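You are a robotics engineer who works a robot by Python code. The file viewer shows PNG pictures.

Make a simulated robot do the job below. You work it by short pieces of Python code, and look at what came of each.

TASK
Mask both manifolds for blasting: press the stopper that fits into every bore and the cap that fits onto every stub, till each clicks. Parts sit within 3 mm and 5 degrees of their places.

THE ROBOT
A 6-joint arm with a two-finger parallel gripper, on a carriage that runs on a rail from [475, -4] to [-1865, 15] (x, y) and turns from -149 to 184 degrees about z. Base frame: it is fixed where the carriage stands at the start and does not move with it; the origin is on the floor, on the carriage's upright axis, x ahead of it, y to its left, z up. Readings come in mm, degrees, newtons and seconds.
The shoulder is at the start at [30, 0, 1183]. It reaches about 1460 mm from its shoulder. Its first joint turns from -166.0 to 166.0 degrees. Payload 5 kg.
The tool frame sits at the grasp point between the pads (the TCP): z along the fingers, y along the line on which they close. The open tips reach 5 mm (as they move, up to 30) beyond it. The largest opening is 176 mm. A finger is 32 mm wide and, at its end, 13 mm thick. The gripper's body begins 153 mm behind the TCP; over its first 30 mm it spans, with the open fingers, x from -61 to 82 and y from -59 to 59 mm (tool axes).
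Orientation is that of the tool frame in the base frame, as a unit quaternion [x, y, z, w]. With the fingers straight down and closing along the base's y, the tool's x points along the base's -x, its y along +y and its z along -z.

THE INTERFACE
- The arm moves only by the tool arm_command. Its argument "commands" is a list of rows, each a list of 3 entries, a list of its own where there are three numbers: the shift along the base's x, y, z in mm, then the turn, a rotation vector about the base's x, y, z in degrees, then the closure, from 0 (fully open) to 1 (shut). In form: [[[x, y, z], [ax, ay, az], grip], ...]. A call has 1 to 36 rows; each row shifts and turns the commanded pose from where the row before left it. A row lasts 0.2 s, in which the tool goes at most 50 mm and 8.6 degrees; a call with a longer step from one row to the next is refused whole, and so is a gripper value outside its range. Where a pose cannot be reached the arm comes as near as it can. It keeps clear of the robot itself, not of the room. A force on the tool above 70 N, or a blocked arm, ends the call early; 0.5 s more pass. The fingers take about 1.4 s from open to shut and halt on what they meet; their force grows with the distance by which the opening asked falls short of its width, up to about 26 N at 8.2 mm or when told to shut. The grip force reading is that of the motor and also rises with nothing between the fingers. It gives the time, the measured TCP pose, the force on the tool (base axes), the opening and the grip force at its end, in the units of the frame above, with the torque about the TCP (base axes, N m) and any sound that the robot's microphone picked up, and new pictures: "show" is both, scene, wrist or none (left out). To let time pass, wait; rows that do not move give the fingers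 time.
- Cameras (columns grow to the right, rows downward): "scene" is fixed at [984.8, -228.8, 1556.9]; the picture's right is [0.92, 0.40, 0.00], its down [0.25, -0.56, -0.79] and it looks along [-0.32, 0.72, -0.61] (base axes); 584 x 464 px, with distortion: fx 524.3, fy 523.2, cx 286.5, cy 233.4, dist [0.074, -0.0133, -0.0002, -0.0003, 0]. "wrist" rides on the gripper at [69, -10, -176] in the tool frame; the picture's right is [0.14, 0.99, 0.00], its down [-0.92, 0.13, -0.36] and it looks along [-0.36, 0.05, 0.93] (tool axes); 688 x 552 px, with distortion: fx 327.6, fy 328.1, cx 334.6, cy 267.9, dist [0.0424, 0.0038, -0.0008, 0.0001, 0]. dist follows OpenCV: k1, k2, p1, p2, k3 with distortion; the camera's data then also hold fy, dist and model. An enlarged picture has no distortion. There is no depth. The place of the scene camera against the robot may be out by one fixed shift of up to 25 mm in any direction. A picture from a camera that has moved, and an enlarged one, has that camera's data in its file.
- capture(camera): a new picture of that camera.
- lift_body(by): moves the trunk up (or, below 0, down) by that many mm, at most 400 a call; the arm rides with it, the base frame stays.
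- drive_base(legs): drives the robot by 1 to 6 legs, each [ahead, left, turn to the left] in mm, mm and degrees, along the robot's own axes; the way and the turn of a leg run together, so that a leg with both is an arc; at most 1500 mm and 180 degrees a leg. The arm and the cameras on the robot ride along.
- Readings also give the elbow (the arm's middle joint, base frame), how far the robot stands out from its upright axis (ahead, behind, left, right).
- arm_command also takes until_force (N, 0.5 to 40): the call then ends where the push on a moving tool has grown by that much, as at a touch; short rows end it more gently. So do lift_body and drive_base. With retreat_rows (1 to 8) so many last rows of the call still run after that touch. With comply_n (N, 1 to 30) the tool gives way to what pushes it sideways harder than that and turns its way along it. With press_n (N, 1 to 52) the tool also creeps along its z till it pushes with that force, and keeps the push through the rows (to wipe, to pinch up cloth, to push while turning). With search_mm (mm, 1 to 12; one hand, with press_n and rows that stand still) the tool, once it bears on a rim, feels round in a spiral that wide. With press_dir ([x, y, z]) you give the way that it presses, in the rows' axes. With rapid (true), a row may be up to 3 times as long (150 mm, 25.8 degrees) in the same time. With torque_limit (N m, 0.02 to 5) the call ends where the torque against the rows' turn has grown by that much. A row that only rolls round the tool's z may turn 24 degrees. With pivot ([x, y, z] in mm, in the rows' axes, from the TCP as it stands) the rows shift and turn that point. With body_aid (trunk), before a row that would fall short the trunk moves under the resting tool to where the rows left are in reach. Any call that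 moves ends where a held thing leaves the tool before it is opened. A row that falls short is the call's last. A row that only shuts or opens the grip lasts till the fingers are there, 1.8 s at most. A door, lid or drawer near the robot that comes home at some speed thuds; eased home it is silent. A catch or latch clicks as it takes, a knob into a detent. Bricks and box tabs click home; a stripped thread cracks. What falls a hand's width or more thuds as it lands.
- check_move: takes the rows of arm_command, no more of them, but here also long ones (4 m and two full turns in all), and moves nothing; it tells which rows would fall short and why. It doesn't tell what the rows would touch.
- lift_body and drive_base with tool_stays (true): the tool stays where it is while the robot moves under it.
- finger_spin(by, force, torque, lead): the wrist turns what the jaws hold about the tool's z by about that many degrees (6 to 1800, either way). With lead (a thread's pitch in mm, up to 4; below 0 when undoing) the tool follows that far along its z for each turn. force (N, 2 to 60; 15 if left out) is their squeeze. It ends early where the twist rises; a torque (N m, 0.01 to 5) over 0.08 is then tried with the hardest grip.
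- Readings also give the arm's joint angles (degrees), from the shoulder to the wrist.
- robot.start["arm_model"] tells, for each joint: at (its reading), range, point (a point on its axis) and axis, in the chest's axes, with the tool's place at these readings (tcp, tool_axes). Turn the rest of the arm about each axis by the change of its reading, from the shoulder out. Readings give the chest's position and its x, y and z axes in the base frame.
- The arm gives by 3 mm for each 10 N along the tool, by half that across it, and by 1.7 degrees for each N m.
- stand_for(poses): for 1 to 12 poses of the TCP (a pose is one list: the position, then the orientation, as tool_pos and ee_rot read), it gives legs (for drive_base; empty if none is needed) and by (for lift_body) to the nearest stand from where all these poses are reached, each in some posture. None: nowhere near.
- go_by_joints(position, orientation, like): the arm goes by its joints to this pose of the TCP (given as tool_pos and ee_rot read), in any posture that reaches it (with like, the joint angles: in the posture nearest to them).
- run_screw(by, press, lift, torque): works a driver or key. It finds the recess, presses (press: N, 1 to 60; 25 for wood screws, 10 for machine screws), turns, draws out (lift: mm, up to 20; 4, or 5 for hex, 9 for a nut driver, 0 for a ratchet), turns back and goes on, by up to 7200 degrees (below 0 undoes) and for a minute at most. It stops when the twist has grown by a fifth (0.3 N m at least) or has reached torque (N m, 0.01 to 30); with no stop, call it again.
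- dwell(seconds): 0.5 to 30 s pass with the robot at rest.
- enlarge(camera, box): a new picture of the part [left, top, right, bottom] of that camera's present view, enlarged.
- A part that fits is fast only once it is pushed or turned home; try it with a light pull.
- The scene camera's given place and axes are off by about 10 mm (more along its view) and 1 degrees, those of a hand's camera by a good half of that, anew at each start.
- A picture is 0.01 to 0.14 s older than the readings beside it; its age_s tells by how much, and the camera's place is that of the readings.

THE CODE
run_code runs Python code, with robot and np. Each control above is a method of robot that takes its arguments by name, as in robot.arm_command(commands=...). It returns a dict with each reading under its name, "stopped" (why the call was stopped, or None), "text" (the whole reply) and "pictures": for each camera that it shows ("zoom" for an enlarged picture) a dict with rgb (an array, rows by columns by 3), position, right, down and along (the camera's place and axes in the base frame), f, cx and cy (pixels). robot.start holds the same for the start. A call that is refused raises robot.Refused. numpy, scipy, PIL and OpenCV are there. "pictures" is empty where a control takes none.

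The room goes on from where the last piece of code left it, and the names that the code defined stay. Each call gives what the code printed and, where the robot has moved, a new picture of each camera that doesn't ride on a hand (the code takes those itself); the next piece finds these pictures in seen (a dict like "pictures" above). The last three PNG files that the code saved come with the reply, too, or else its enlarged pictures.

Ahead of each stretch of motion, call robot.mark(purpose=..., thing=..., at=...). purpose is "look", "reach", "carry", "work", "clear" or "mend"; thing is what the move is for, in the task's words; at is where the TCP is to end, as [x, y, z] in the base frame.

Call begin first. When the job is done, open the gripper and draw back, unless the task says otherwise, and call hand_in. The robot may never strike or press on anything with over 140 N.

Request:
begin()

```text
The code runs in /workdir/runs/start0.
time: 0.0
tool_pos: [624.3, 274.5, 1186.2]
ee_rot: [0.0, 1.0, 0.0, 0.0]
wrist_force: [0.2, -0.2, -0.8]
torque: [0.03, -0.02, -0.02]
grip_width: 176.0
gripper_force: 0.1
joint angles: [-24.8, 19.7, 0.0, 109.3, 0.0, 51.1, 24.8]
elbow: [267.4, 111.2, 1778.8]
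trunk travel left (down, up): [-150.0, 200.0]
robot x, y, heading: [0.5, -0.8, 0.0]
stands out: [706.0, 2096.0, 395.0, 247.0]
chest position: [0.9, -0.2, 1183.2]
chest axes: [[1.0, 0.0, 0.0], [0.0, 1.0, 0.0], [0.0, 0.0, 1.0]]
at 0 s; pictures: scene
```

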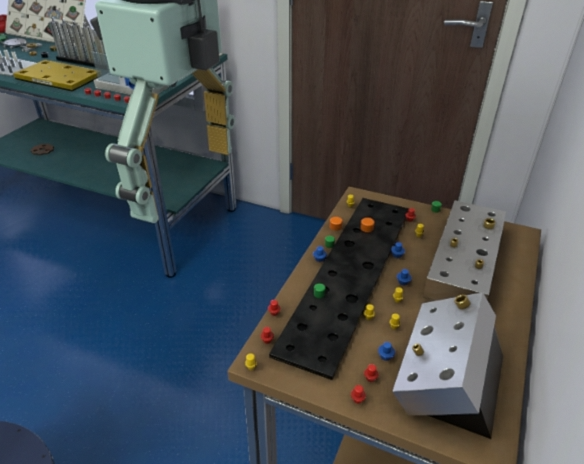

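```python
import json
from PIL import Image
print({k:v for k,v in robot.start.items() if k not in ('pictures',)})
p=robot.start['pictures']
for k in p: print(k,{a:b for a,b in p[k].items() if a!='rgb'})
w=robot.capture(camera='wrist')
print({a:b for a,b in w['pictures']['wrist'].items() if a!='rgb'})
Image.fromarray(w['pictures']['wrist']['rgb']).save('w0.png')
z=robot.enlarge(camera='scene',box=[220,170,560,450])
print({a:b for a,b in z['pictures']['zoom'].items() if a!='rgb'}, z['pictures']['zoom']['rgb'].shape)
Image.fromarray(z['pictures']['zoom']['rgb']).save('z0.png')
```

```text
{'stopped': None, 'text': 'time: 0.0\ntool_pos: [624.3, 274.5, 1186.2]\nee_rot: [0.0, 1.0, 0.0, 0.0]\nwrist_force: [0.2, -0.2, -0.8]\ntorque: [0.03, -0.02, -0.02]\ngrip_width: 176.0\ngripper_force: 0.1\njoint angles: [-24.8, 19.7, 0.0, 109.3, 0.0, 51.1, 24.8]\nelbow: [267.4, 111.2, 1778.8]\ntrunk travel left (down, up): [-150.0, 200.0]\nrobot x, y, heading: [0.5, -0.8, 0.0]\nstands out: [706.0, 2096.0, 395.0, 247.0]\nchest position: [0.9, -0.2, 1183.2]\nchest axes: [[1.0, 0.0, 0.0], [0.0, 1.0, 0.0], [0.0, 0.0, 1.0]]', 'time': 0.0, 'tool_pos': [624.3, 274.5, 1186.2], 'ee_rot': [0.0, 1.0, 0.0, 0.0], 'wrist_force': [0.2, -0.2, -0.8], 'torque': [0.03, -0.02, -0.02], 'grip_width': 176.0, 'gripper_force': 0.1, 'joint angles': [-24.8, 19.7, 0.0, 109.3, 0.0, 51.1, 24.8], 'elbow': [267.4, 111.2, 1778.8], 'trunk travel left (down, up)': [-150.0, 200.0], 'robot x, y, heading': [0.5, -0.8, 0.0], 'stands out': [706.0, 2096.0, 395.0, 247.0], 'chest position': [0.9, -0.2, 1183.2], 'chest axes': [[1.0, 0.0, 0.0], [0.0, 1.0, 0.0], [0.0, 0.0, 1.0]], 'arm_model': {'at': [-24.81, 19.67, 0.0, 109.27, 0.0, 51.07, 24.8], 'range': [[-164.0, 164.0], [-84.0, 118.0], [0.0, 0.0], [2.0, 147.0], [-164.0, 164.0], [-115.0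, 115.0], [-172.0, 172.0]], 'point': [[30.0, 0.0, -178.0], [30.0, 0.0, 0.0], [89.6, 27.5, 183.5], [267.0, 109.5, 596.5], [398.9, 170.5, 536.9], [624.8, 274.9, 335.9], [624.8, 274.9, 265.9]], 'axis': [[0.0, 0.0, -1.0], [-0.4196, 0.9077, 0.0], [0.0, 0.0, 0.0], [-0.4196, 0.9077, 0.0], [0.706, 0.3264, -0.6285], [-0.4196, 0.9077, 0.0], [-0.0001, -0.0001, -1.0]], 'slides': [False, False, False, False, False, False, False], 'tcp': [624.7, 274.9, 2.9], 'tool_axes': [[-1.0, -0.0001, 0.0001], [-0.0001, 1.0, -0.0001], [-0.0001, -0.0001, -1.0]]}}
scene {'position': array([ 984.8, -228.8, 1556.9]), 'right': array([0.9157, 0.402 , 0.    ]), 'down': array([ 0.2456, -0.5596, -0.7915]), 'along': array([-0.3182,  0.7248, -0.6111]), 'f': 524.3, 'cx': 286.5, 'cy': 233.4, 'fy': 523.2, 'dist': array([ 0.074 , -0.0133, -0.0002, -0.0003,  0.    ]), 'model': 'radial', 'age_s': 0.11}
wrist {'position': array([ 555.1,  265.6, 1362.7]), 'right': array([-0.1386,  0.9904,  0.0013]), 'down': array([0.9228, 0.1286, 0.3632]), 'along': array([ 0.3595,  0.0515, -0.9317]), 'f': 327.6, 'cx': 334.6, 'cy': 267.9, 'fy': 328.1, 'dist': array([ 0.0424,  0.0038, -0.0008,  0.0001,  0.    ]), 'model': 'radial', 'age_s': 0.096}
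{'position': array([ 555.1,  265.6, 1362.7]), 'right': array([-0.1386,  0.9904,  0.0013]), 'down': array([0.9228, 0.1286, 0.3632]), 'along': array([ 0.3595,  0.0515, -0.9317]), 'f': 327.6, 'cx': 334.6, 'cy': 267.9, 'fy': 328.1, 'dist': array([ 0.0424,  0.0038, -0.0008,  0.0001,  0.    ]), 'model': 'radial', 'age_s': 0.096}
{'position': array([ 984.8, -228.8, 1556.9]), 'right': array([0.9157, 0.402 , 0.    ]), 'down': array([ 0.2456, -0.5596, -0.7915]), 'along': array([-0.3182,  0.7248, -0.6111]), 'f': 872.6, 'cx': 123.8, 'cy': 105.4, 'age_s': 0.11} (462, 584, 3)
at 0 s; pictures: w0.png, z0.png
```

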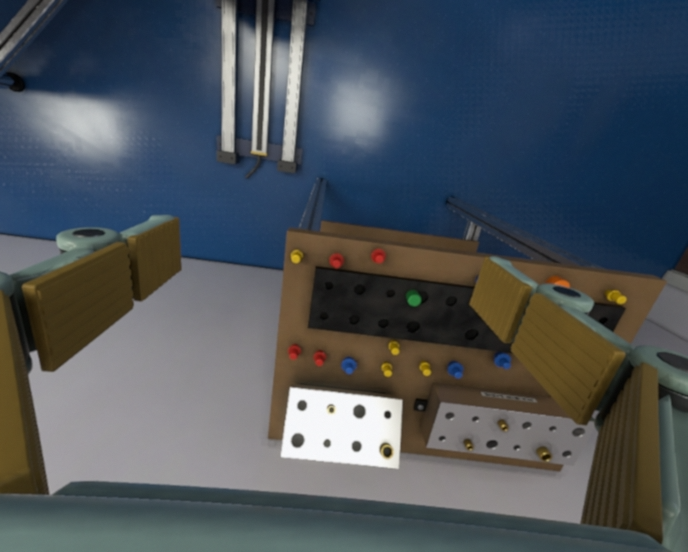

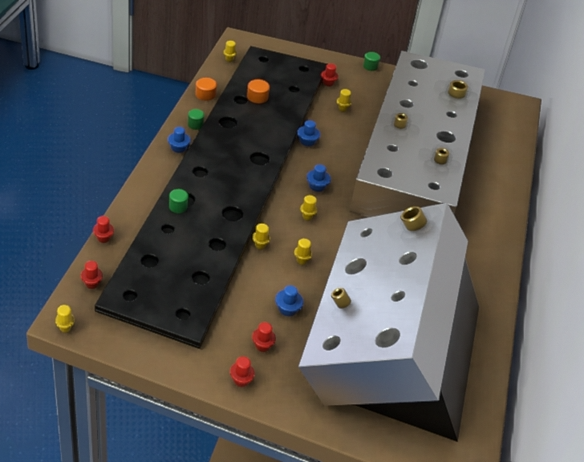

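```python
def save(pic,name,scale=1):
    im=Image.fromarray(pic['rgb'])
    if scale!=1: im=im.resize((int(im.width*scale),int(im.height*scale)),Image.LANCZOS)
    im.save(name)
def info(p): return {a:b for a,b in p.items() if a!='rgb'}
Z={}
def zoom(cam,box,name,scale=1):
    z=robot.enlarge(camera=cam,box=box)['pictures']['zoom']
    Z[name]=z
    save(z,name+'.png',scale)
    print(name,z['rgb'].shape,z['f'],z['cx'],z['cy'])
    return z
zoom('scene',[410,190,530,310],'sB',1.6)
zoom('scene',[380,280,520,440],'sA',1.6)
zoom('scene',[300,185,450,305],'sP1',1.6)
```

```text
sB (462, 584, 3) 2025.2 -408.8 167.2
sA (462, 584, 3) 1529.1 -178.6 -134.4
sP1 (462, 584, 3) 2017.1 -46.5 186.3
at 0 s; pictures: sB.png, sA.png, sP1.png
```

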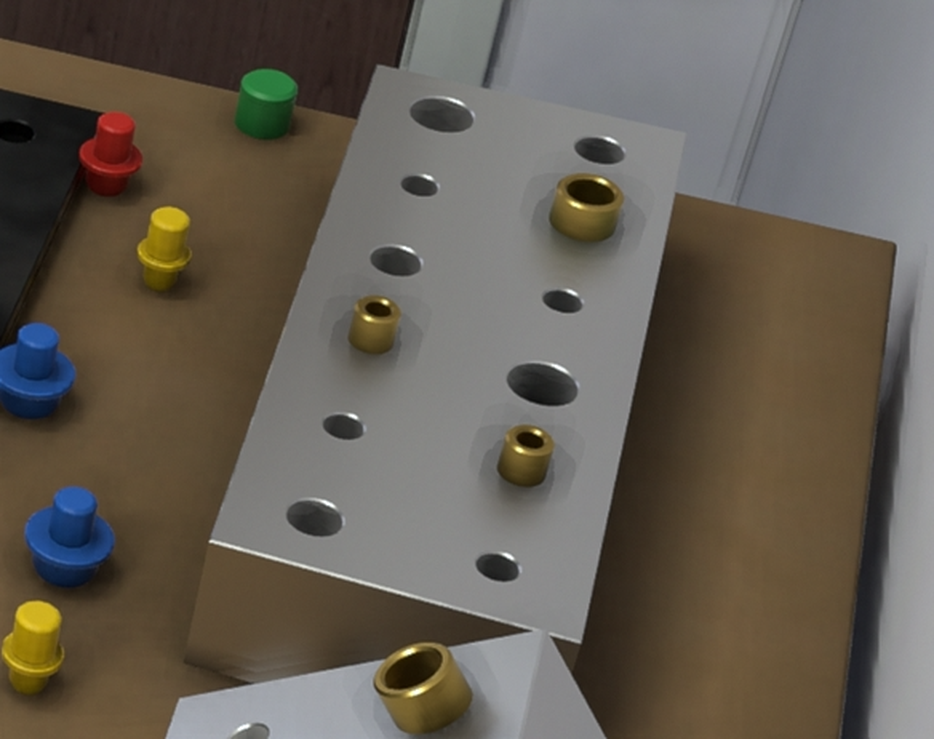

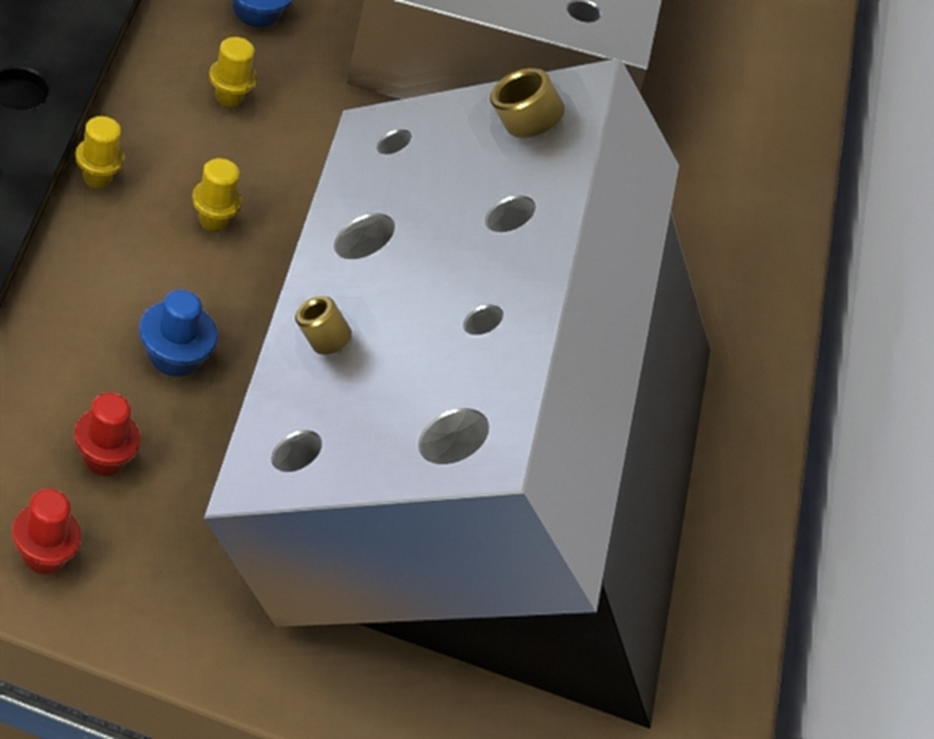

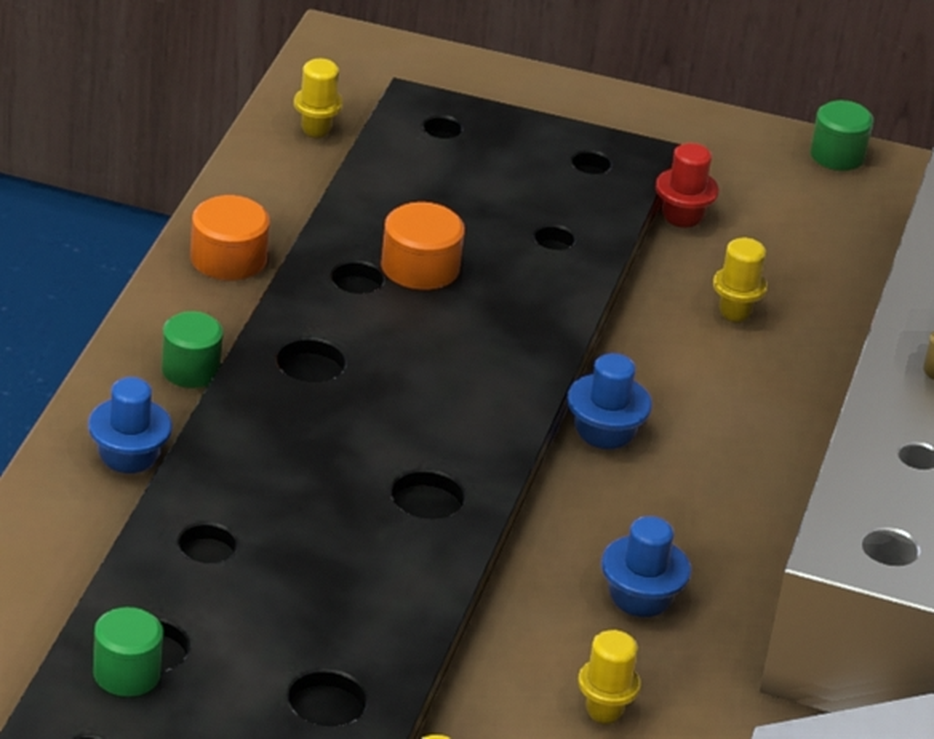

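```python
zoom('scene',[230,275,420,415],'sP2',1.6)
zoom('wrist',[270,370,430,480],'wA',1.5)
zoom('wrist',[410,370,600,480],'wB',1.5)
```

```text
sP2 (462, 584, 3) 1617.7 173.9 -111.4
wA (548, 688, 3) 1417.5 278.0 -396.0
wB (548, 688, 3) 1229.4 -277.6 -302.1
at 0 s; pictures: sP2.png, wA.png, wB.png
```

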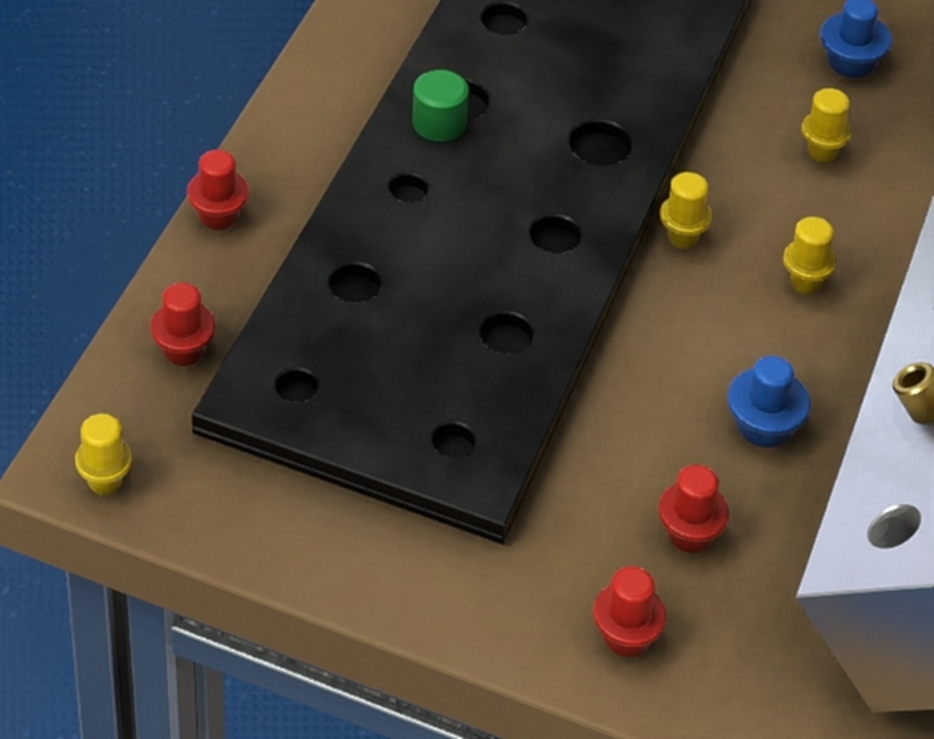

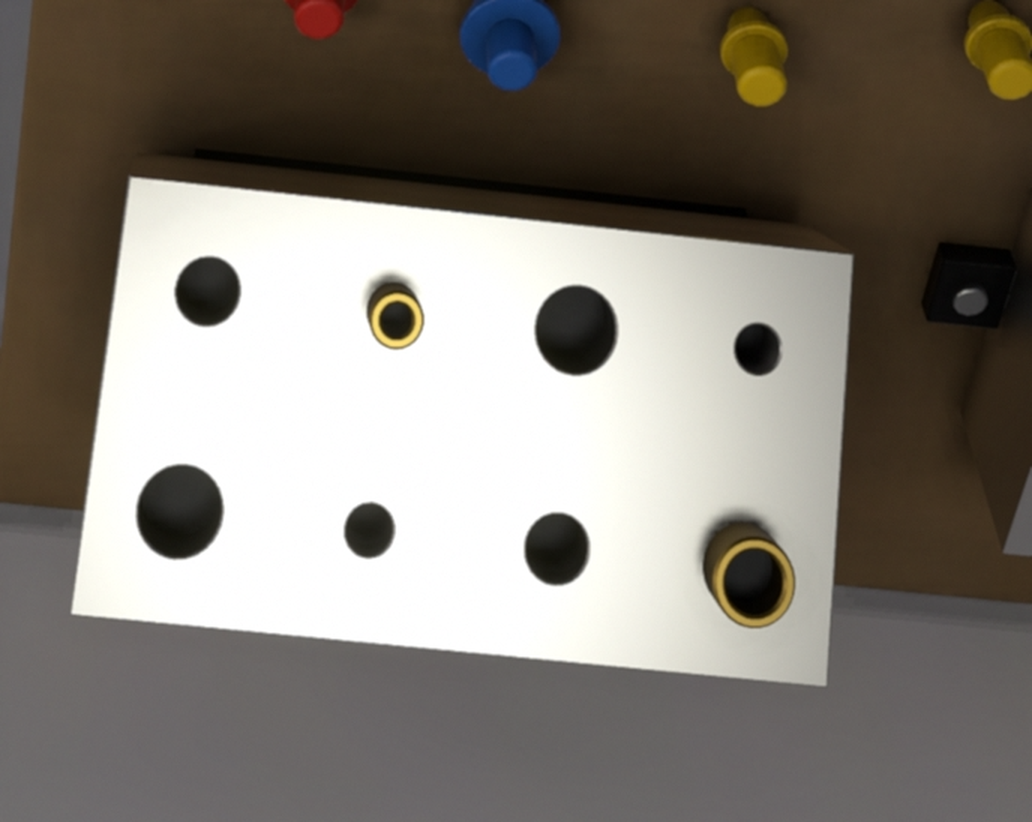

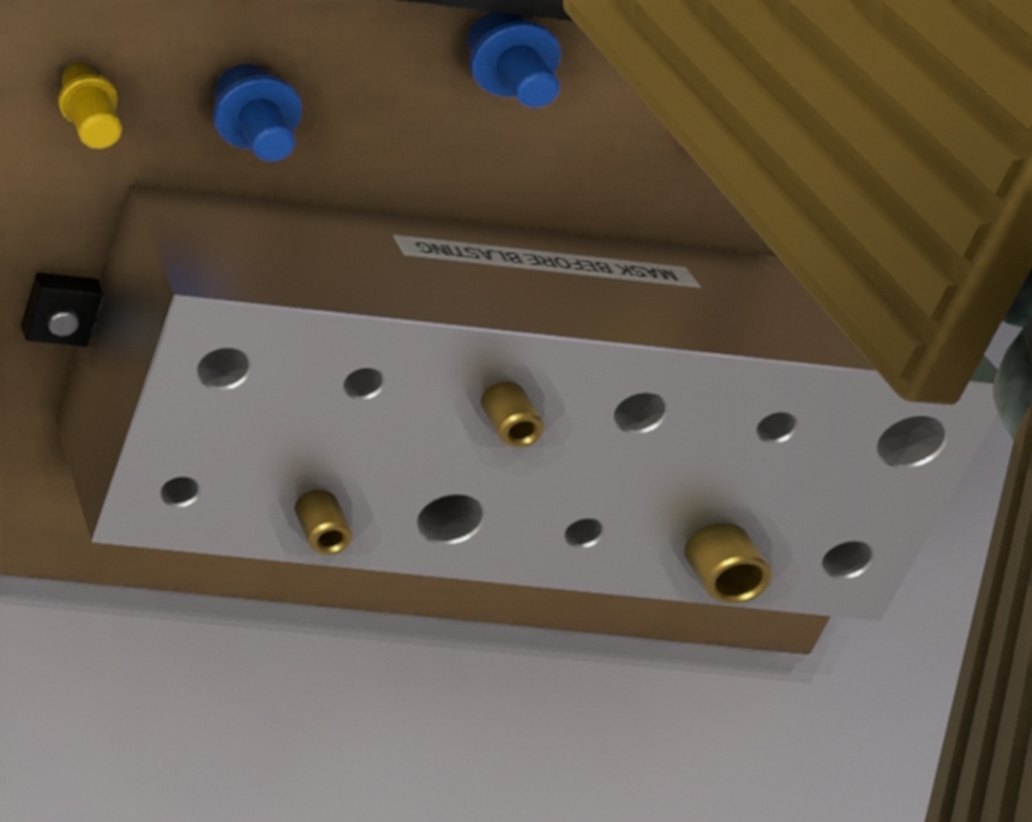

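```python
import cv2
from scipy.spatial.transform import Rotation as Rot
from scipy.optimize import least_squares
np.set_printoptions(precision=2,suppress=True,linewidth=160)
def camR(p):
    M=np.array([p['right'],p['down'],p['along']]).T
    u,s,vt=np.linalg.svd(M); return u@vt
def norm_xy(p,uv):
    uv=np.atleast_2d(np.array(uv,float))
    if 'dist' in p:
        K=np.array([[p['f'],0,p['cx']],[0,p['fy'],p['cy']],[0,0,1]])
        return cv2.undistortPoints(uv.reshape(-1,1,2),K,np.array(p['dist'])).reshape(-1,2)
    return (uv-[p['cx'],p['cy']])/p['f']
def ray(p,uv):
    n=norm_xy(p,uv)[0]; d=camR(p)@np.array([n[0],n[1],1]); return np.array(p['position']),d/np.linalg.norm(d)
def tri(rays):
    A=np.zeros((3,3));b=np.zeros(3)
    for o,d in rays:
        M=np.eye(3)-np.outer(d,d);A+=M;b+=M@o
    X=np.linalg.solve(A,b)
    return X,[np.linalg.norm((np.eye(3)-np.outer(d,d))@(X-o)) for o,d in rays]
def R_(name,uv,sc): return ray(Z[name],(np.array(uv)+0.5)/sc-0.5)
fe={
'A0':(('sA',(297,451)),('wA',(208,291))),
'A1s':(('sA',(317,310)),('wA',(397,320))),
'A2':(('sA',(365,236)),('wA',(576,330))),
'A3':(('sA',(394,141)),('wA',(758,349))),
'A4':(('sA',(454,435)),('wA',(180,511))),
'A5':(('sA',(483,319)),('wA',(370,530))),
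'A6':(('sA',(510,213)),('wA',(557,548))),
'A7s':(('sA',(520,89)),('wA',(753,583))),
'Ac0':(('sA',(206,517)),('wA',(130,177))),
'Ac1':(('sA',(343,110)),('wA',(853,255))),
'Ac2':(('sA',(618,59)),('wA',(826,685))),
'Ac3':(('sA',(525,493)),('wA',(72,613))),
'B0':(('sB',(315,517)),('wB',(223,368))),
'B1':(('sB',(344,426)),('wB',(363,383))),
'B2s':(('sB',(378,309)),('wB',(522,430))),
'B3':(('sB',(397,260)),('wB',(640,412))),
'B4':(('sB',(420,185)),('wB',(776,427))),
'B5':(('sB',(442,114)),('wB',(911,441))),
'B6':(('sB',(498,567)),('wB',(180,491))),
'B7s':(('sB',(530,440)),('wB',(330,538))),
'B8':(('sB',(543,384)),('wB',(450,518))),
'B9':(('sB',(562,301)),('wB',(583,532))),
'B10s':(('sB',(590,191)),('wB',(740,578))),
'B11':(('sB',(600,150)),('wB',(847,559))),
'Bc0':(('sB',(210,541)),('wB',(174,295))),
'Bc3':(('sB',(582,641)),('wB',(93,541))),
'Y_t':(('sP1',(614,643)),('wB',(100,130))),
'Bl_t':(('sP1',(651,528)),('wB',(273,143))),
'Bl2_t':(('sP1',(614,364)),('wB',(538,90))),
}
for k,(a,b) in fe.items():
    X,e=tri([R_(a[0],a[1],1.6),R_(b[0],b[1],1.5)])
    print(k,X,np.round(e,1))
```

```text
A0 [960.68 268.81 943.12] [1.3 1.3]
A1s [954.25 316.41 953.02] [0.9 0.9]
A2 [961.25 363.34 942.76] [0.9 0.9]
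A3 [961.26 410.69 942.71] [0.7 0.7]
A4 [1002.34  268.93  972.53] [1.2 1.2]
A5 [1002.49  316.23  972.32] [1.1 1.1]
A6 [1002.7  363.4  972.1] [0.8 0.8]
A7s [996.24 410.38 982.1 ] [0.7 0.7]
Ac0 [940.44 245.41 928.63] [1.3 1.3]
Ac1 [940.87 433.94 928.11] [0.7 0.7]
Ac2 [1023.77  433.84  985.69] [0.6 0.6]
Ac3 [1023.72  245.9   985.85] [1.4 1.4]
B0 [961.04 519.59 929.98] [0.2 0.2]
B1 [961.41 564.   929.66] [0. 0.]
B2s [961.51 608.68 941.68] [0. 0.]
B3 [962.17 653.42 928.88] [0.4 0.4]
B4 [962.33 697.54 928.84] [0.5 0.5]
B5 [962.53 742.04 928.55] [0.7 0.7]
B6 [1012.34  519.71  929.48] [0.2 0.2]
B7s [1012.43  563.94  941.7 ] [0.1 0.1]
B8 [1012.99  608.64  928.82] [0.3 0.3]
B9 [1012.95  652.6   928.98] [0.4 0.4]
B10s [1013.16  698.21  940.65] [0.7 0.7]
B11 [1013.93  742.2   928.16] [0.8 0.8]
Bc0 [935.5  497.58 929.8 ] [0.3 0.3]
Bc3 [1037.73  498.14  929.2 ] [0.2 0.2]
Y_t [894.86 470.41 909.34] [0.3 0.3]
Bl_t [892.65 523.61 909.23] [0.1 0.1]
Bl2_t [862.98 596.74 909.06] [0.1 0.1]
at 0 s; pictures: none, as the robot has not moved
```

```python
zoom('scene',[335,300,432,377],'sq1',1.7)
zoom('scene',[90,60,260,240],'sq2',1.7)
zoom('wrist',[275,235,445,385],'wq1',1.5)
```

```text
sq1 (462, 584, 3) 3154.3 -288.1 -398.9
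sq2 (462, 584, 3) 1354.1 577.0 445.0
wq1 (548, 688, 3) 1203.1 251.6 120.3
at 0 s; pictures: sq1.png, sq2.png, wq1.png
```

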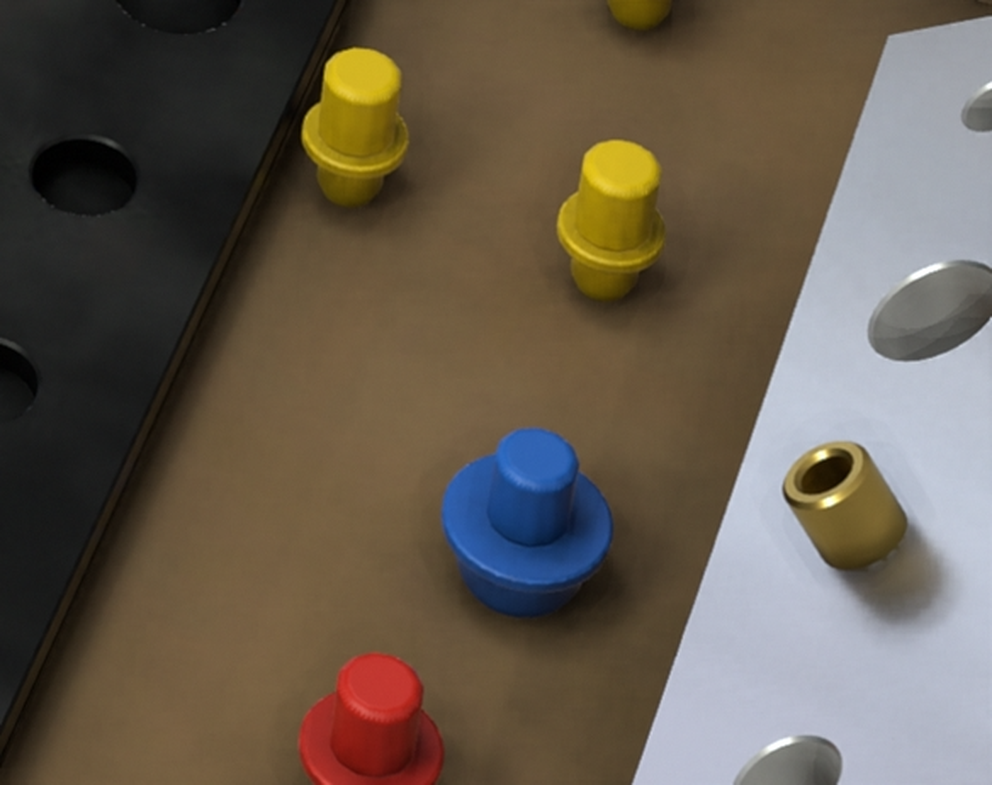

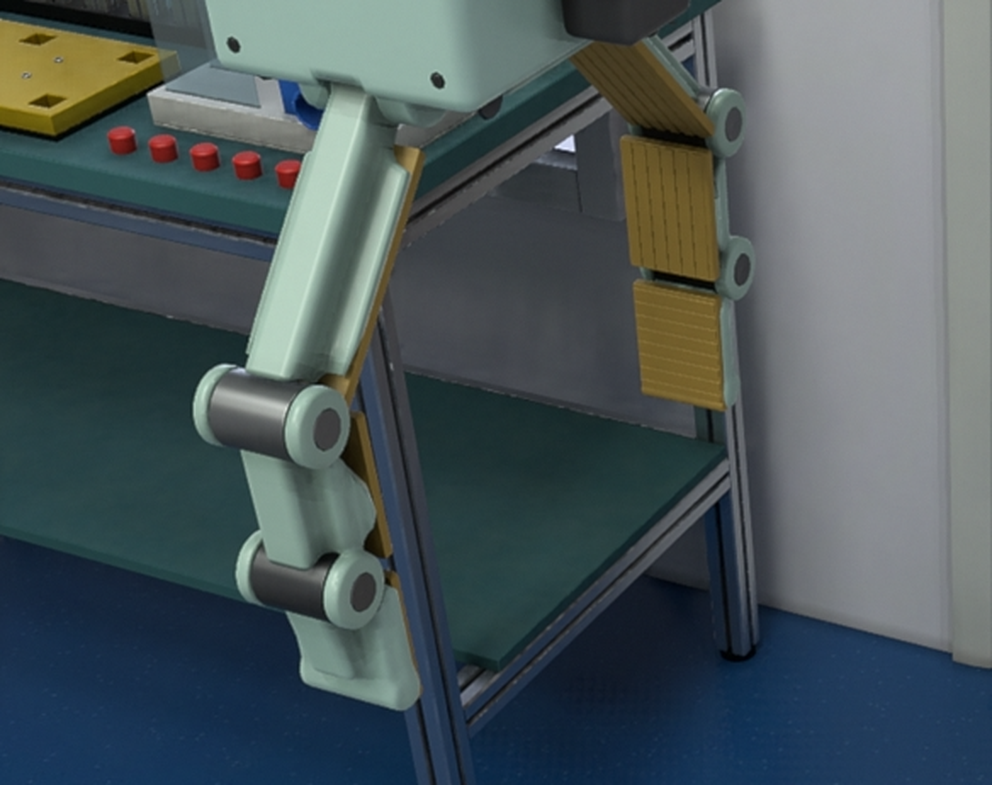

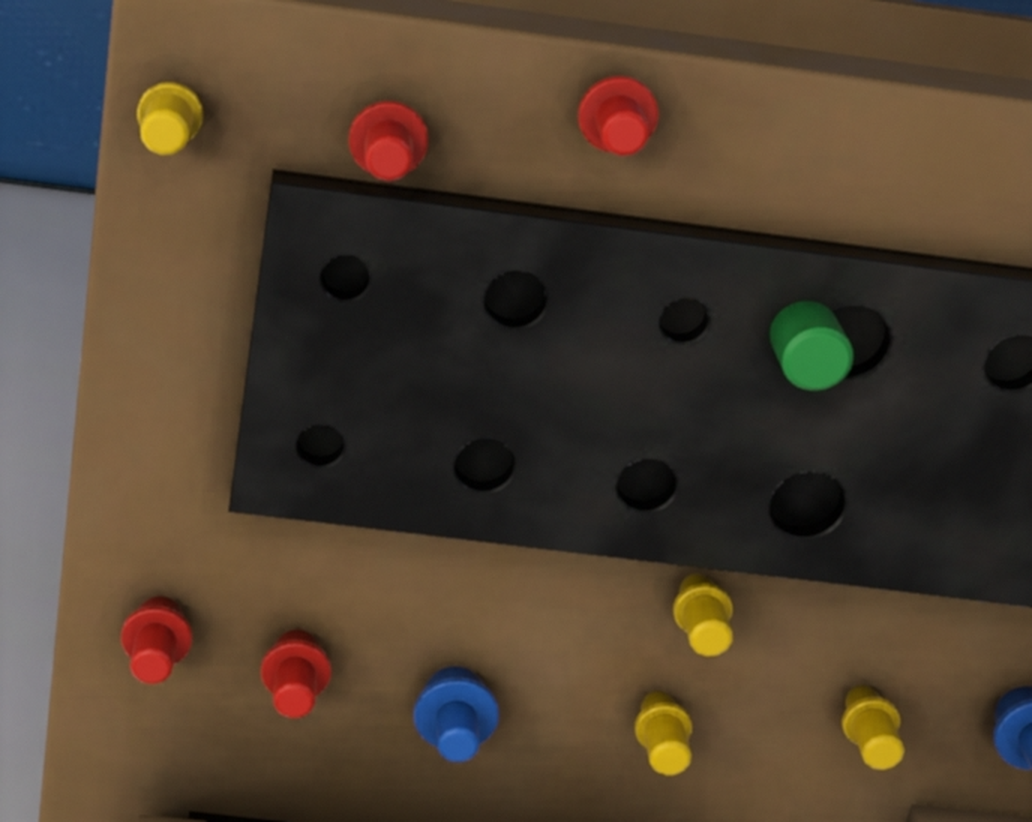

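```python
def onplane(r,p0,n=(0,0,1)):
    o,d=r;n=np.array(n,float);p0=np.array(p0,float) if np.ndim(p0) else np.array([0,0,p0],float)
    return o+d*((p0-o)@n)/(d@n)
fe2={
'Y1':((102,429),(164,131)),
'R1':((181,296),(388,158)),
'R2':((217,163),(624,133)),
'R3':((633,583),(151,664)),
'R4':((698,480),(293,698)),
'L1':((772,370),(458,742)),
'Y2':((689,185),(711,637)),
'Y3':((814,230),(670,756)),
'Y4':((830,100),(882,751)),
'G1':((440,88),(817,361)),
'tray0':((192,415),(274,183)),
'tray1':((504,522),(230,511)),
}
for k,(a,b) in fe2.items():
    X,e=tri([R_('sP2',a,1.6),R_('wq1',b,1.5)])
    print(k,X,np.round(e,1))
S0=robot.start['pictures']['scene'];W0=w['pictures']['wrist']
for k,a,b in [('tab0',(228,372),(287,230)),('tab1',(349,186),(664,277))]:
    print(k,tri([ray(S0,a),ray(W0,b)]))
print('tabfar',tri([R_('sB',(895,243),1.6),R_('wB',(808,653),1.5)]))
for k,uv in {'Y5':(320,69),'R5':(692,155),'Y6':(746,250),'L4':(131,389)}.items(): print(k,onplane(R_('sP1',uv,1.6),909.3))
for k,uv in {'O1':(231,215),'G2':(193,328),'G3':(844,116)}.items(): print(k,onplane(R_('sP1',uv,1.6),897))
for k,uv in {'O2':(424,221)}.items(): print(k,onplane(R_('sP1',uv,1.6),907))
# wall foot
for uv in [(10,235),(200,258),(270,265)]: print('wall',onplane(ray(W0,uv),0))
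for uv in [(200,202),(280,209)]: print('wall2',onplane(ray(S0,uv),0))
```

```text
Y1 [722.96 231.71 909.83] [0.9 0.9]
R1 [722.1  291.71 910.  ] [1.1 1.1]
R2 [706.74 353.17 909.06] [1. 1.]
R3 [892.87 244.08 909.75] [1. 1.]
R4 [899.62 288.05 909.6 ] [0.7 0.7]
L1 [908.98 340.1  909.29] [0.8 0.8]
Y2 [860.84 409.16 909.09] [0.8 0.8]
Y3 [905.76 405.83 908.81] [0.6 0.6]
Y4 [894.94 470.17 908.99] [0.5 0.5]
G1 [765.2  418.8  910.67] [1.3 1.3]
tray0 [740.23 261.9  891.96] [1.6 1.6]
tray1 [847.03 261.63 893.21] [1.1 1.1]
tab0 (array([690.93, 212.35, 878.41]), [np.float64(0.0689421484732139), np.float64(0.06894214847283944)])
tab1 (array([691.05, 808.89, 872.42]), [np.float64(3.9526490475160885), np.float64(3.952649047516131)])
tabfar (array([1116.31,  803.47,  876.94]), [np.float64(1.6574416851921239), np.float64(1.6574416851923666)])
Y5 [723.56 720.82 909.3 ]
R5 [859.16 721.37 909.3 ]
Y6 [888.41 673.89 909.3 ]
L4 [726.   522.34 909.3 ]
O1 [718.94 639.53 897.  ]
G2 [728.53 574.65 897.  ]
G3 [901.4 785.7 897. ]
O2 [784.22 649.48 907.  ]
wall [ 1122.82 -1005.64     0.  ]
wall [1116.49 -249.3    -0.  ]
wall [1106.9    54.91    0.  ]
wall2 [-350.78 1682.7     0.  ]
wall2 [  60.25 1793.57    0.  ]
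at 0 s; pictures: none, as the robot has not moved
```

```python
import time
Rdown=Rot.from_quat([0,1,0,0])
Rtilt=Rot.from_rotvec([0,-35,0],degrees=True)*Rdown
print(Rtilt.as_matrix())
q0=list(Rdown.as_quat());q1=list(Rtilt.as_quat())
poses=[[[723,231,920],q0],[[707,353,920],q0],[[723,721,920],q0],[[901,786,910],q0],[[1014,742,950],q0],[[1014,742,1030],q0],[[945,269,965],q1],[[985,410,1000],q1]]
try:
    r=robot.stand_for(poses=poses);print(r['text'])
except Exception as e:
    print(e)
    r=robot.stand_for(poses=[a+b for a,b in poses]);print(r['text'])
def project(p,X):
    X=np.atleast_2d(X);c=(X-p['position'])@camR(p);n=c[:,:2]/c[:,2:]
    if 'dist' in p:
        k1,k2,p1,p2,k3=p['dist'];r2=(n**2).sum(1);x,y=n.T;rad=1+k1*r2+k2*r2**2+k3*r2**3
        return np.c_[(x*rad+2*p1*x*y+p2*(r2+2*x*x))*p['f']+p['cx'],(y*rad+p1*(r2+2*y*y)+2*p2*x*y)*p['fy']+p['cy']]
    return n*p['f']+[p['cx'],p['cy']]
t=time.time()
zoom('scene',[400,325,497,402],'sq3',1.7)
zoom('wrist',[285,385,400,477],'wq3',1.5)
zoom('scene',[240,295,337,372],'sq4',1.7)
print(time.time()-t)
```

```text
[[-0.82  0.    0.57]
 [ 0.    1.    0.  ]
 [-0.57  0.   -0.82]]
a pose must be a list of 7 entries
legs: [[308.0, -2.5, 0.0]]
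by: 0.0
sq3 (462, 584, 3) 3161.0 -673.4 -546.5
wq3 (548, 688, 3) 1971.9 296.6 -694.6
sq4 (462, 584, 3) 3160.3 279.8 -371.2
5.952377080917358
at 0 s; pictures: scene, sq3.png, wq3.png, sq4.png
```

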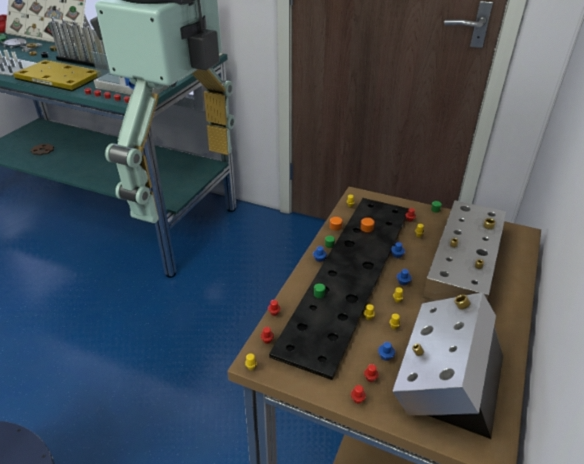

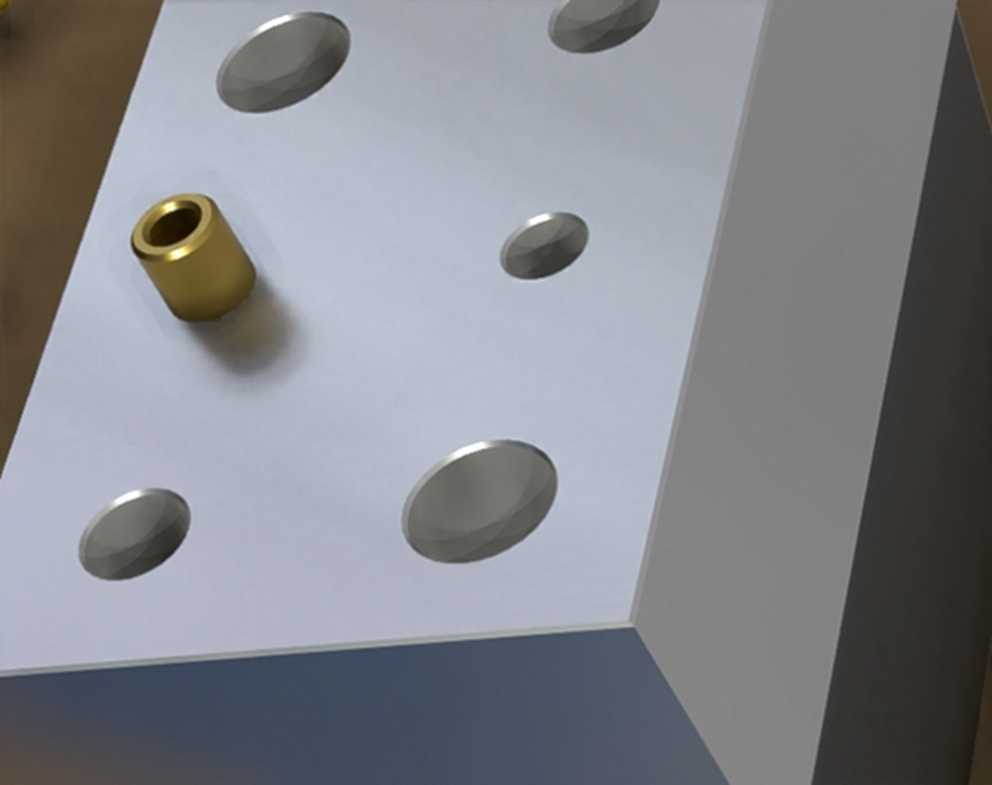

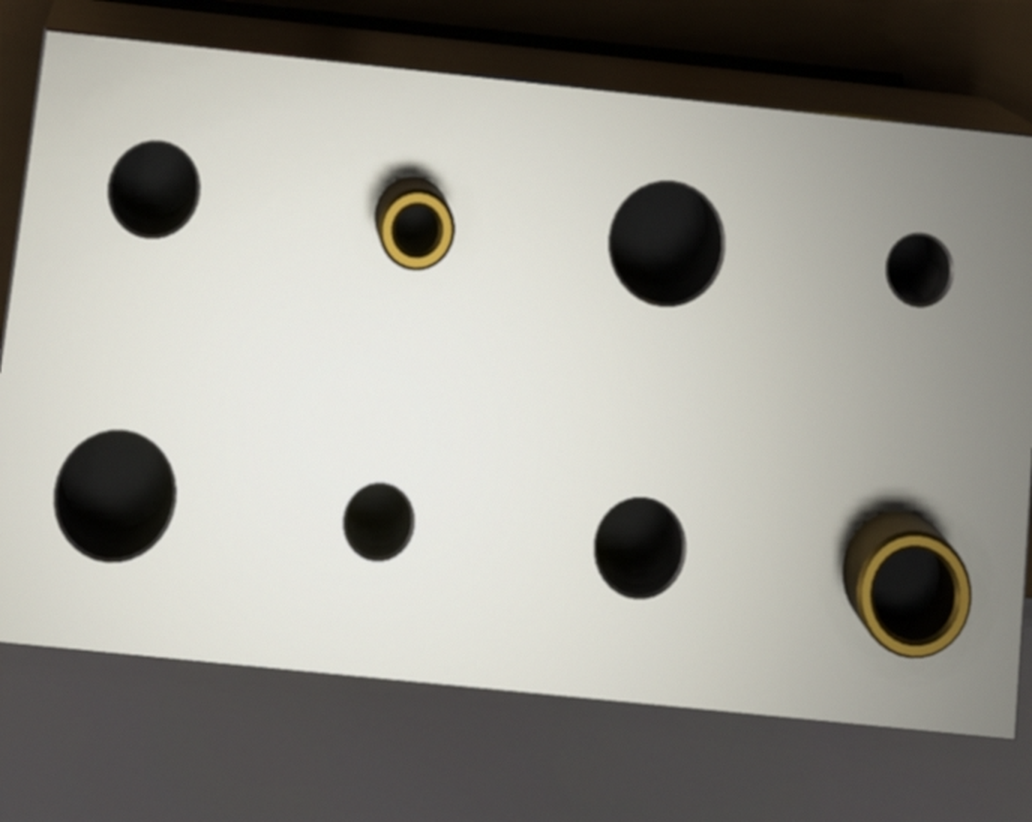

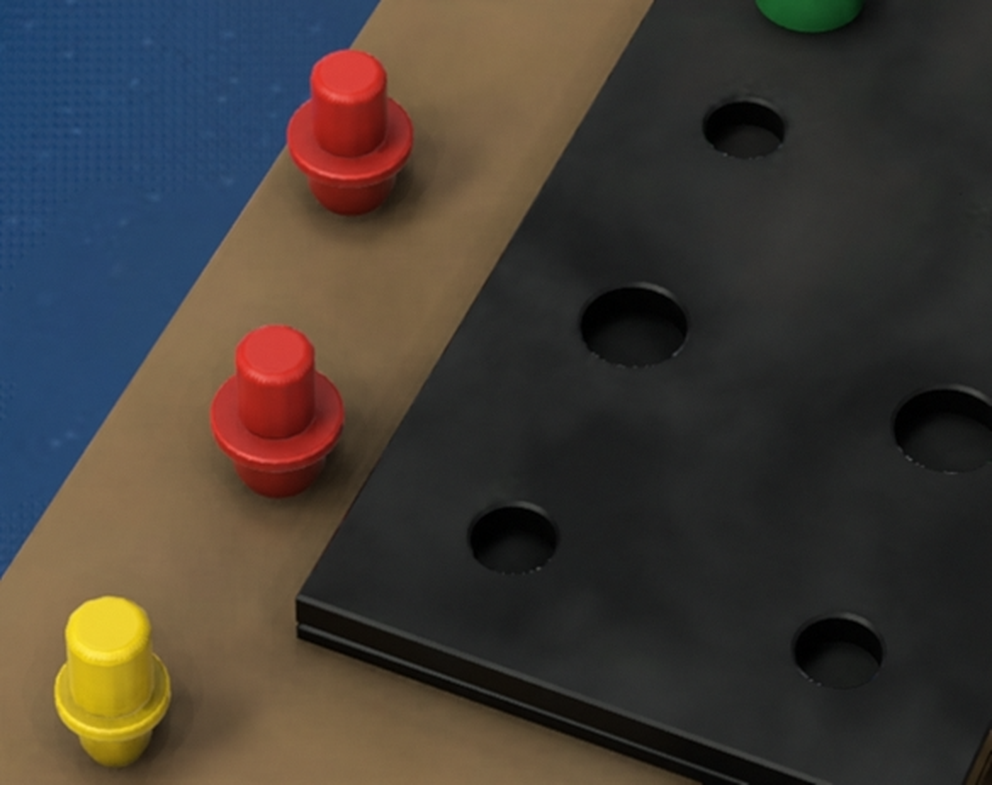

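```python
import pickle
nA=np.array([-np.sin(np.radians(34.8)),0,np.cos(np.radians(34.8))]);nB=np.array([0,0,1.])
# feature table: name -> dict(kind,pos(top centre),n)
F={}
for k,kind,P in [('A0','hM',(960.68,268.81,943.12)),('A1','sS',(954.25,316.41,953.02)),('A2','hL',(961.25,363.34,942.76)),('A3','hS',(961.26,410.69,942.71)),('A4','hL',(1002.34,268.93,972.53)),('A5','hS',(1002.49,316.23,972.32)),('A6','hM',(1002.7,363.4,972.1)),('A7','sL',(996.24,410.38,982.1))]:
    F[k]=dict(kind=kind,pos=np.array(P),n=nA.copy())
for k,kind,P in [('B0','hM',(961.04,519.59,929.98)),('B1','hS',(961.41,564.,929.66)),('B2','sS',(961.51,608.68,941.68)),('B3','hM',(962.17,653.42,928.88)),('B4','hS',(962.33,697.54,928.84)),('B5','hL',(962.53,742.04,928.55)),('B6','hS',(1012.34,519.71,929.48)),('B7','sS',(1012.43,563.94,941.7)),('B8','hL',(1012.99,608.64,928.82)),('B9','hS',(1012.95,652.6,928.98)),('B10','sL',(1013.16,698.21,940.65)),('B11','hM',(1013.93,742.2,928.16))]:
    F[k]=dict(kind=kind,pos=np.array(P),n=nB.copy())
for k,P in {'Y1':(722.96,231.71,909.8),'Y2':(860.84,409.16,909.1),'Y3':(905.76,405.83,908.8),'Y4':(894.94,470.17,909),'Y5':(723.56,720.82,909.3),'Y6':(888.41,673.89,909.3),
 'R1':(722.1,291.71,910),'R2':(706.74,353.17,909.1),'R3':(892.87,244.08,909.75),'R4':(899.62,288.05,909.6),'R5':(859.16,721.37,909.3),
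 'L1':(908.98,340.1,909.3),'L2':(892.65,523.61,909.2),'L3':(862.98,596.74,909.1),'L4':(726,522.34,909.3),
 'G1':(765.2,418.8,910.7),'G2':(728.53,574.65,897),'G3':(901.4,785.7,897),'O1':(718.94,639.53,897),'O2':(784.22,649.48,910)}.items():
    F[k]=dict(kind=k[0],pos=np.array(P),n=nB.copy())
class View:
    def __init__(s,cam,rd=None,full=None):
        s.cam=cam; s.full=full if full is not None else robot.capture(camera=cam)['pictures'][cam]; s.tiles=[]; s.rd=rd
        s.H,s.W=s.full['rgb'].shape[:2]
    def tile(s,X,rad=22,fetch=True):
        X=np.array(X,float); d=(X-s.full['position'])@camR(s.full)[:,2]
        for t in s.tiles:
            uv=project(t,X)[0]; m=rad*t['f']/d*1.15; h,w_=t['rgb'].shape[:2]
            if m<uv[0]<w_-m and m<uv[1]<h-m: return t
        if not fetch: return None
        uv=project(s.full,X)[0]
        if not(5<uv[0]<s.W-5 and 5<uv[1]<s.H-5) or d<0: return None
        hh=max(s.H/12,rad*s.full['f']/d*1.3); hw=hh*s.W/s.H
        cx=np.clip(uv[0],hw,s.W-hw);cy=np.clip(uv[1],hh,s.H-hh)
        t=robot.enlarge(camera=s.cam,box=[int(round(v)) for v in (cx-hw,cy-hh,cx+hw,cy+hh)])['pictures']['zoom']
        s.tiles.append(t); return t
def fc(f):
    return f['pos']-f['n']*({'h':0,'s':6,'G':9,'O':9}.get(f['kind'][0],16))
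def frad(f): return {'h':13,'s':16}.get(f['kind'][0],22)
VS=View('scene',full=S0); V0=View('wrist',rd=robot.start,full=W0)
t=time.time()
for k,f in F.items():
    VS.tile(fc(f),frad(f)); V0.tile(fc(f),frad(f))
print(len(VS.tiles),len(V0.tiles),time.time()-t)
def crop(t,X,rad=24,size=200,ov=None):
    X=np.array(X,float);uv=project(t,X)[0];d=(X-t['position'])@camR(t)[:,2];m=rad*t['f']/d
    s=size/(2*m);M=np.array([[s,0,size/2-uv[0]*s],[0,s,size/2-uv[1]*s]])
    im=cv2.warpAffine(t['rgb'],M,(size,size),flags=cv2.INTER_CUBIC)
    if ov:
        for pts,col in ov:
            for p in np.atleast_2d(pts):
                q=M@[p[0],p[1],1]
                if 0<=q[0]<size-1 and 0<=q[1]<size-1: im[int(round(q[1])),int(round(q[0]))]=col
    return im
def sheet(ims,name,cols=5,labels=None):
    h,w_=ims[0].shape[:2];rows=-(-len(ims)//cols);S=np.zeros((rows*h,cols*w_,3),np.uint8)
    for i,im in enumerate(ims):
        im=np.ascontiguousarray(im.copy())
        if labels: cv2.putText(im,str(labels[i]),(3,16),cv2.FONT_HERSHEY_SIMPLEX,0.5,(255,0,255),1)
        S[i//cols*h:(i//cols+1)*h,i%cols*w_:(i%cols+1)*w_]=im
    Image.fromarray(S).save(name)
P=[k for k in F if k[0] not in 'AB'];Hh=[k for k in F if k[0] in 'AB']
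sheet([crop(VS.tile(fc(F[k]),frad(F[k])),fc(F[k])) for k in P],'c1.png',5,P)
sheet([crop(V0.tile(fc(F[k]),frad(F[k])),fc(F[k])) for k in P],'c2.png',5,P)
sheet([crop(V.tile(fc(F[k]),frad(F[k])),fc(F[k]),15,150) for V in (VS,V0) for k in Hh],'c3.png',8,Hh+Hh)
```

```text
17 19 49.474804401397705
at 0 s; pictures: c1.png, c2.png, c3.png
```

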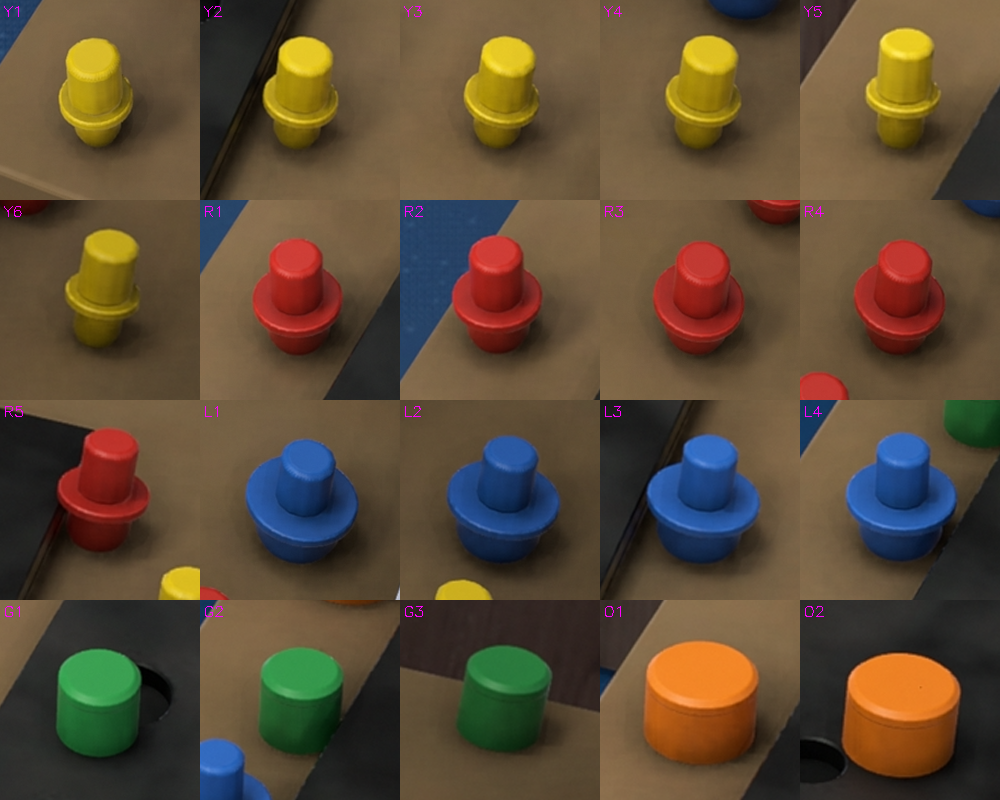

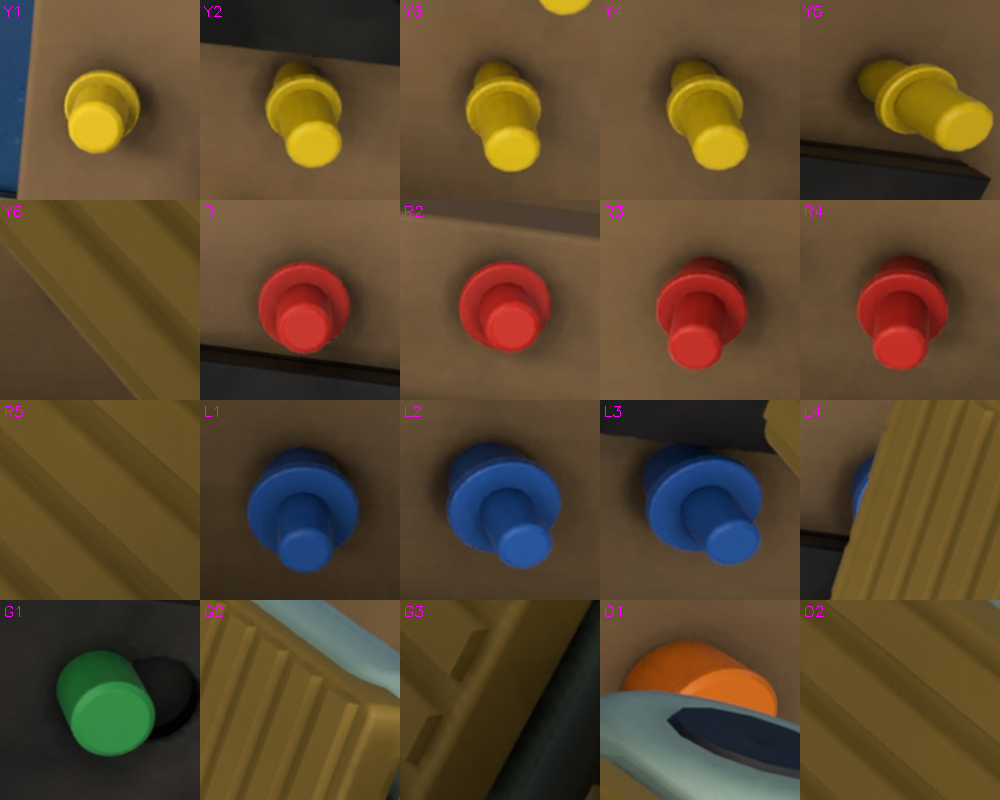

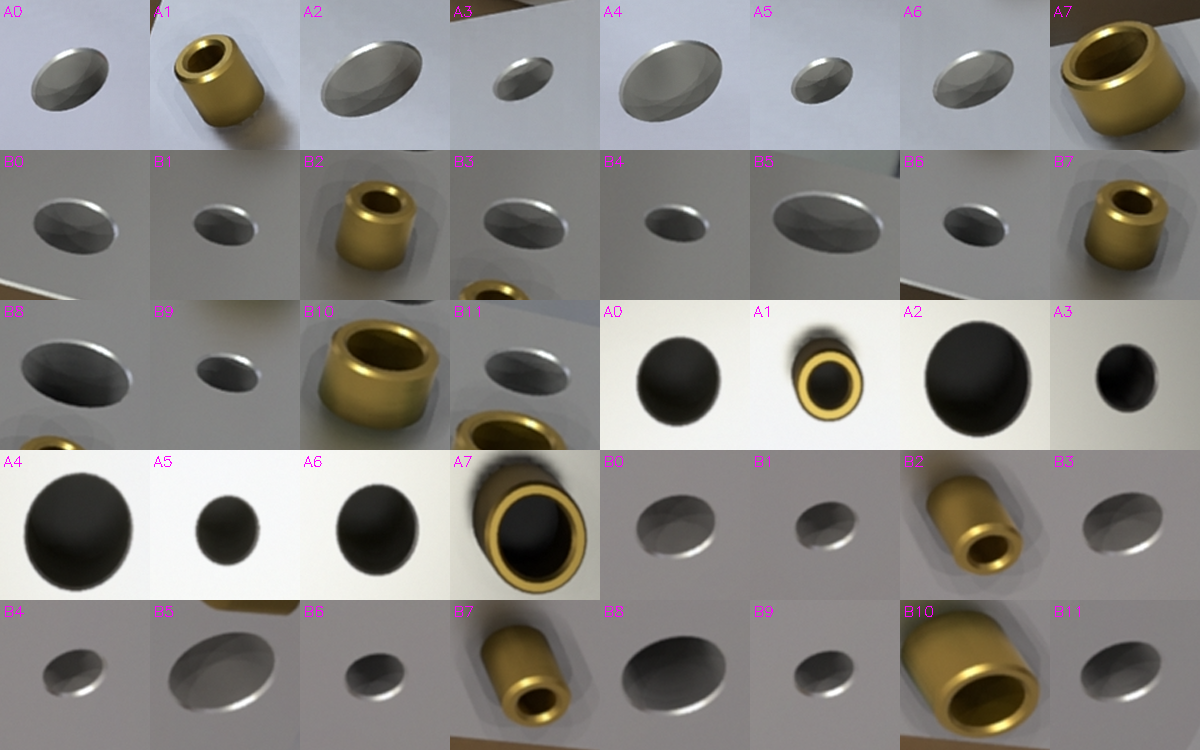

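```python
from scipy.ndimage import map_coordinates, gaussian_filter, label as cclabel
from skimage import measure as skm
```

```text
Traceback (most recent call last):
  File "code9", line 3, in <module>
    from skimage import measure as skm
ModuleNotFoundError: No module named 'skimage'
at 0 s; pictures: none, as the robot has not moved
```

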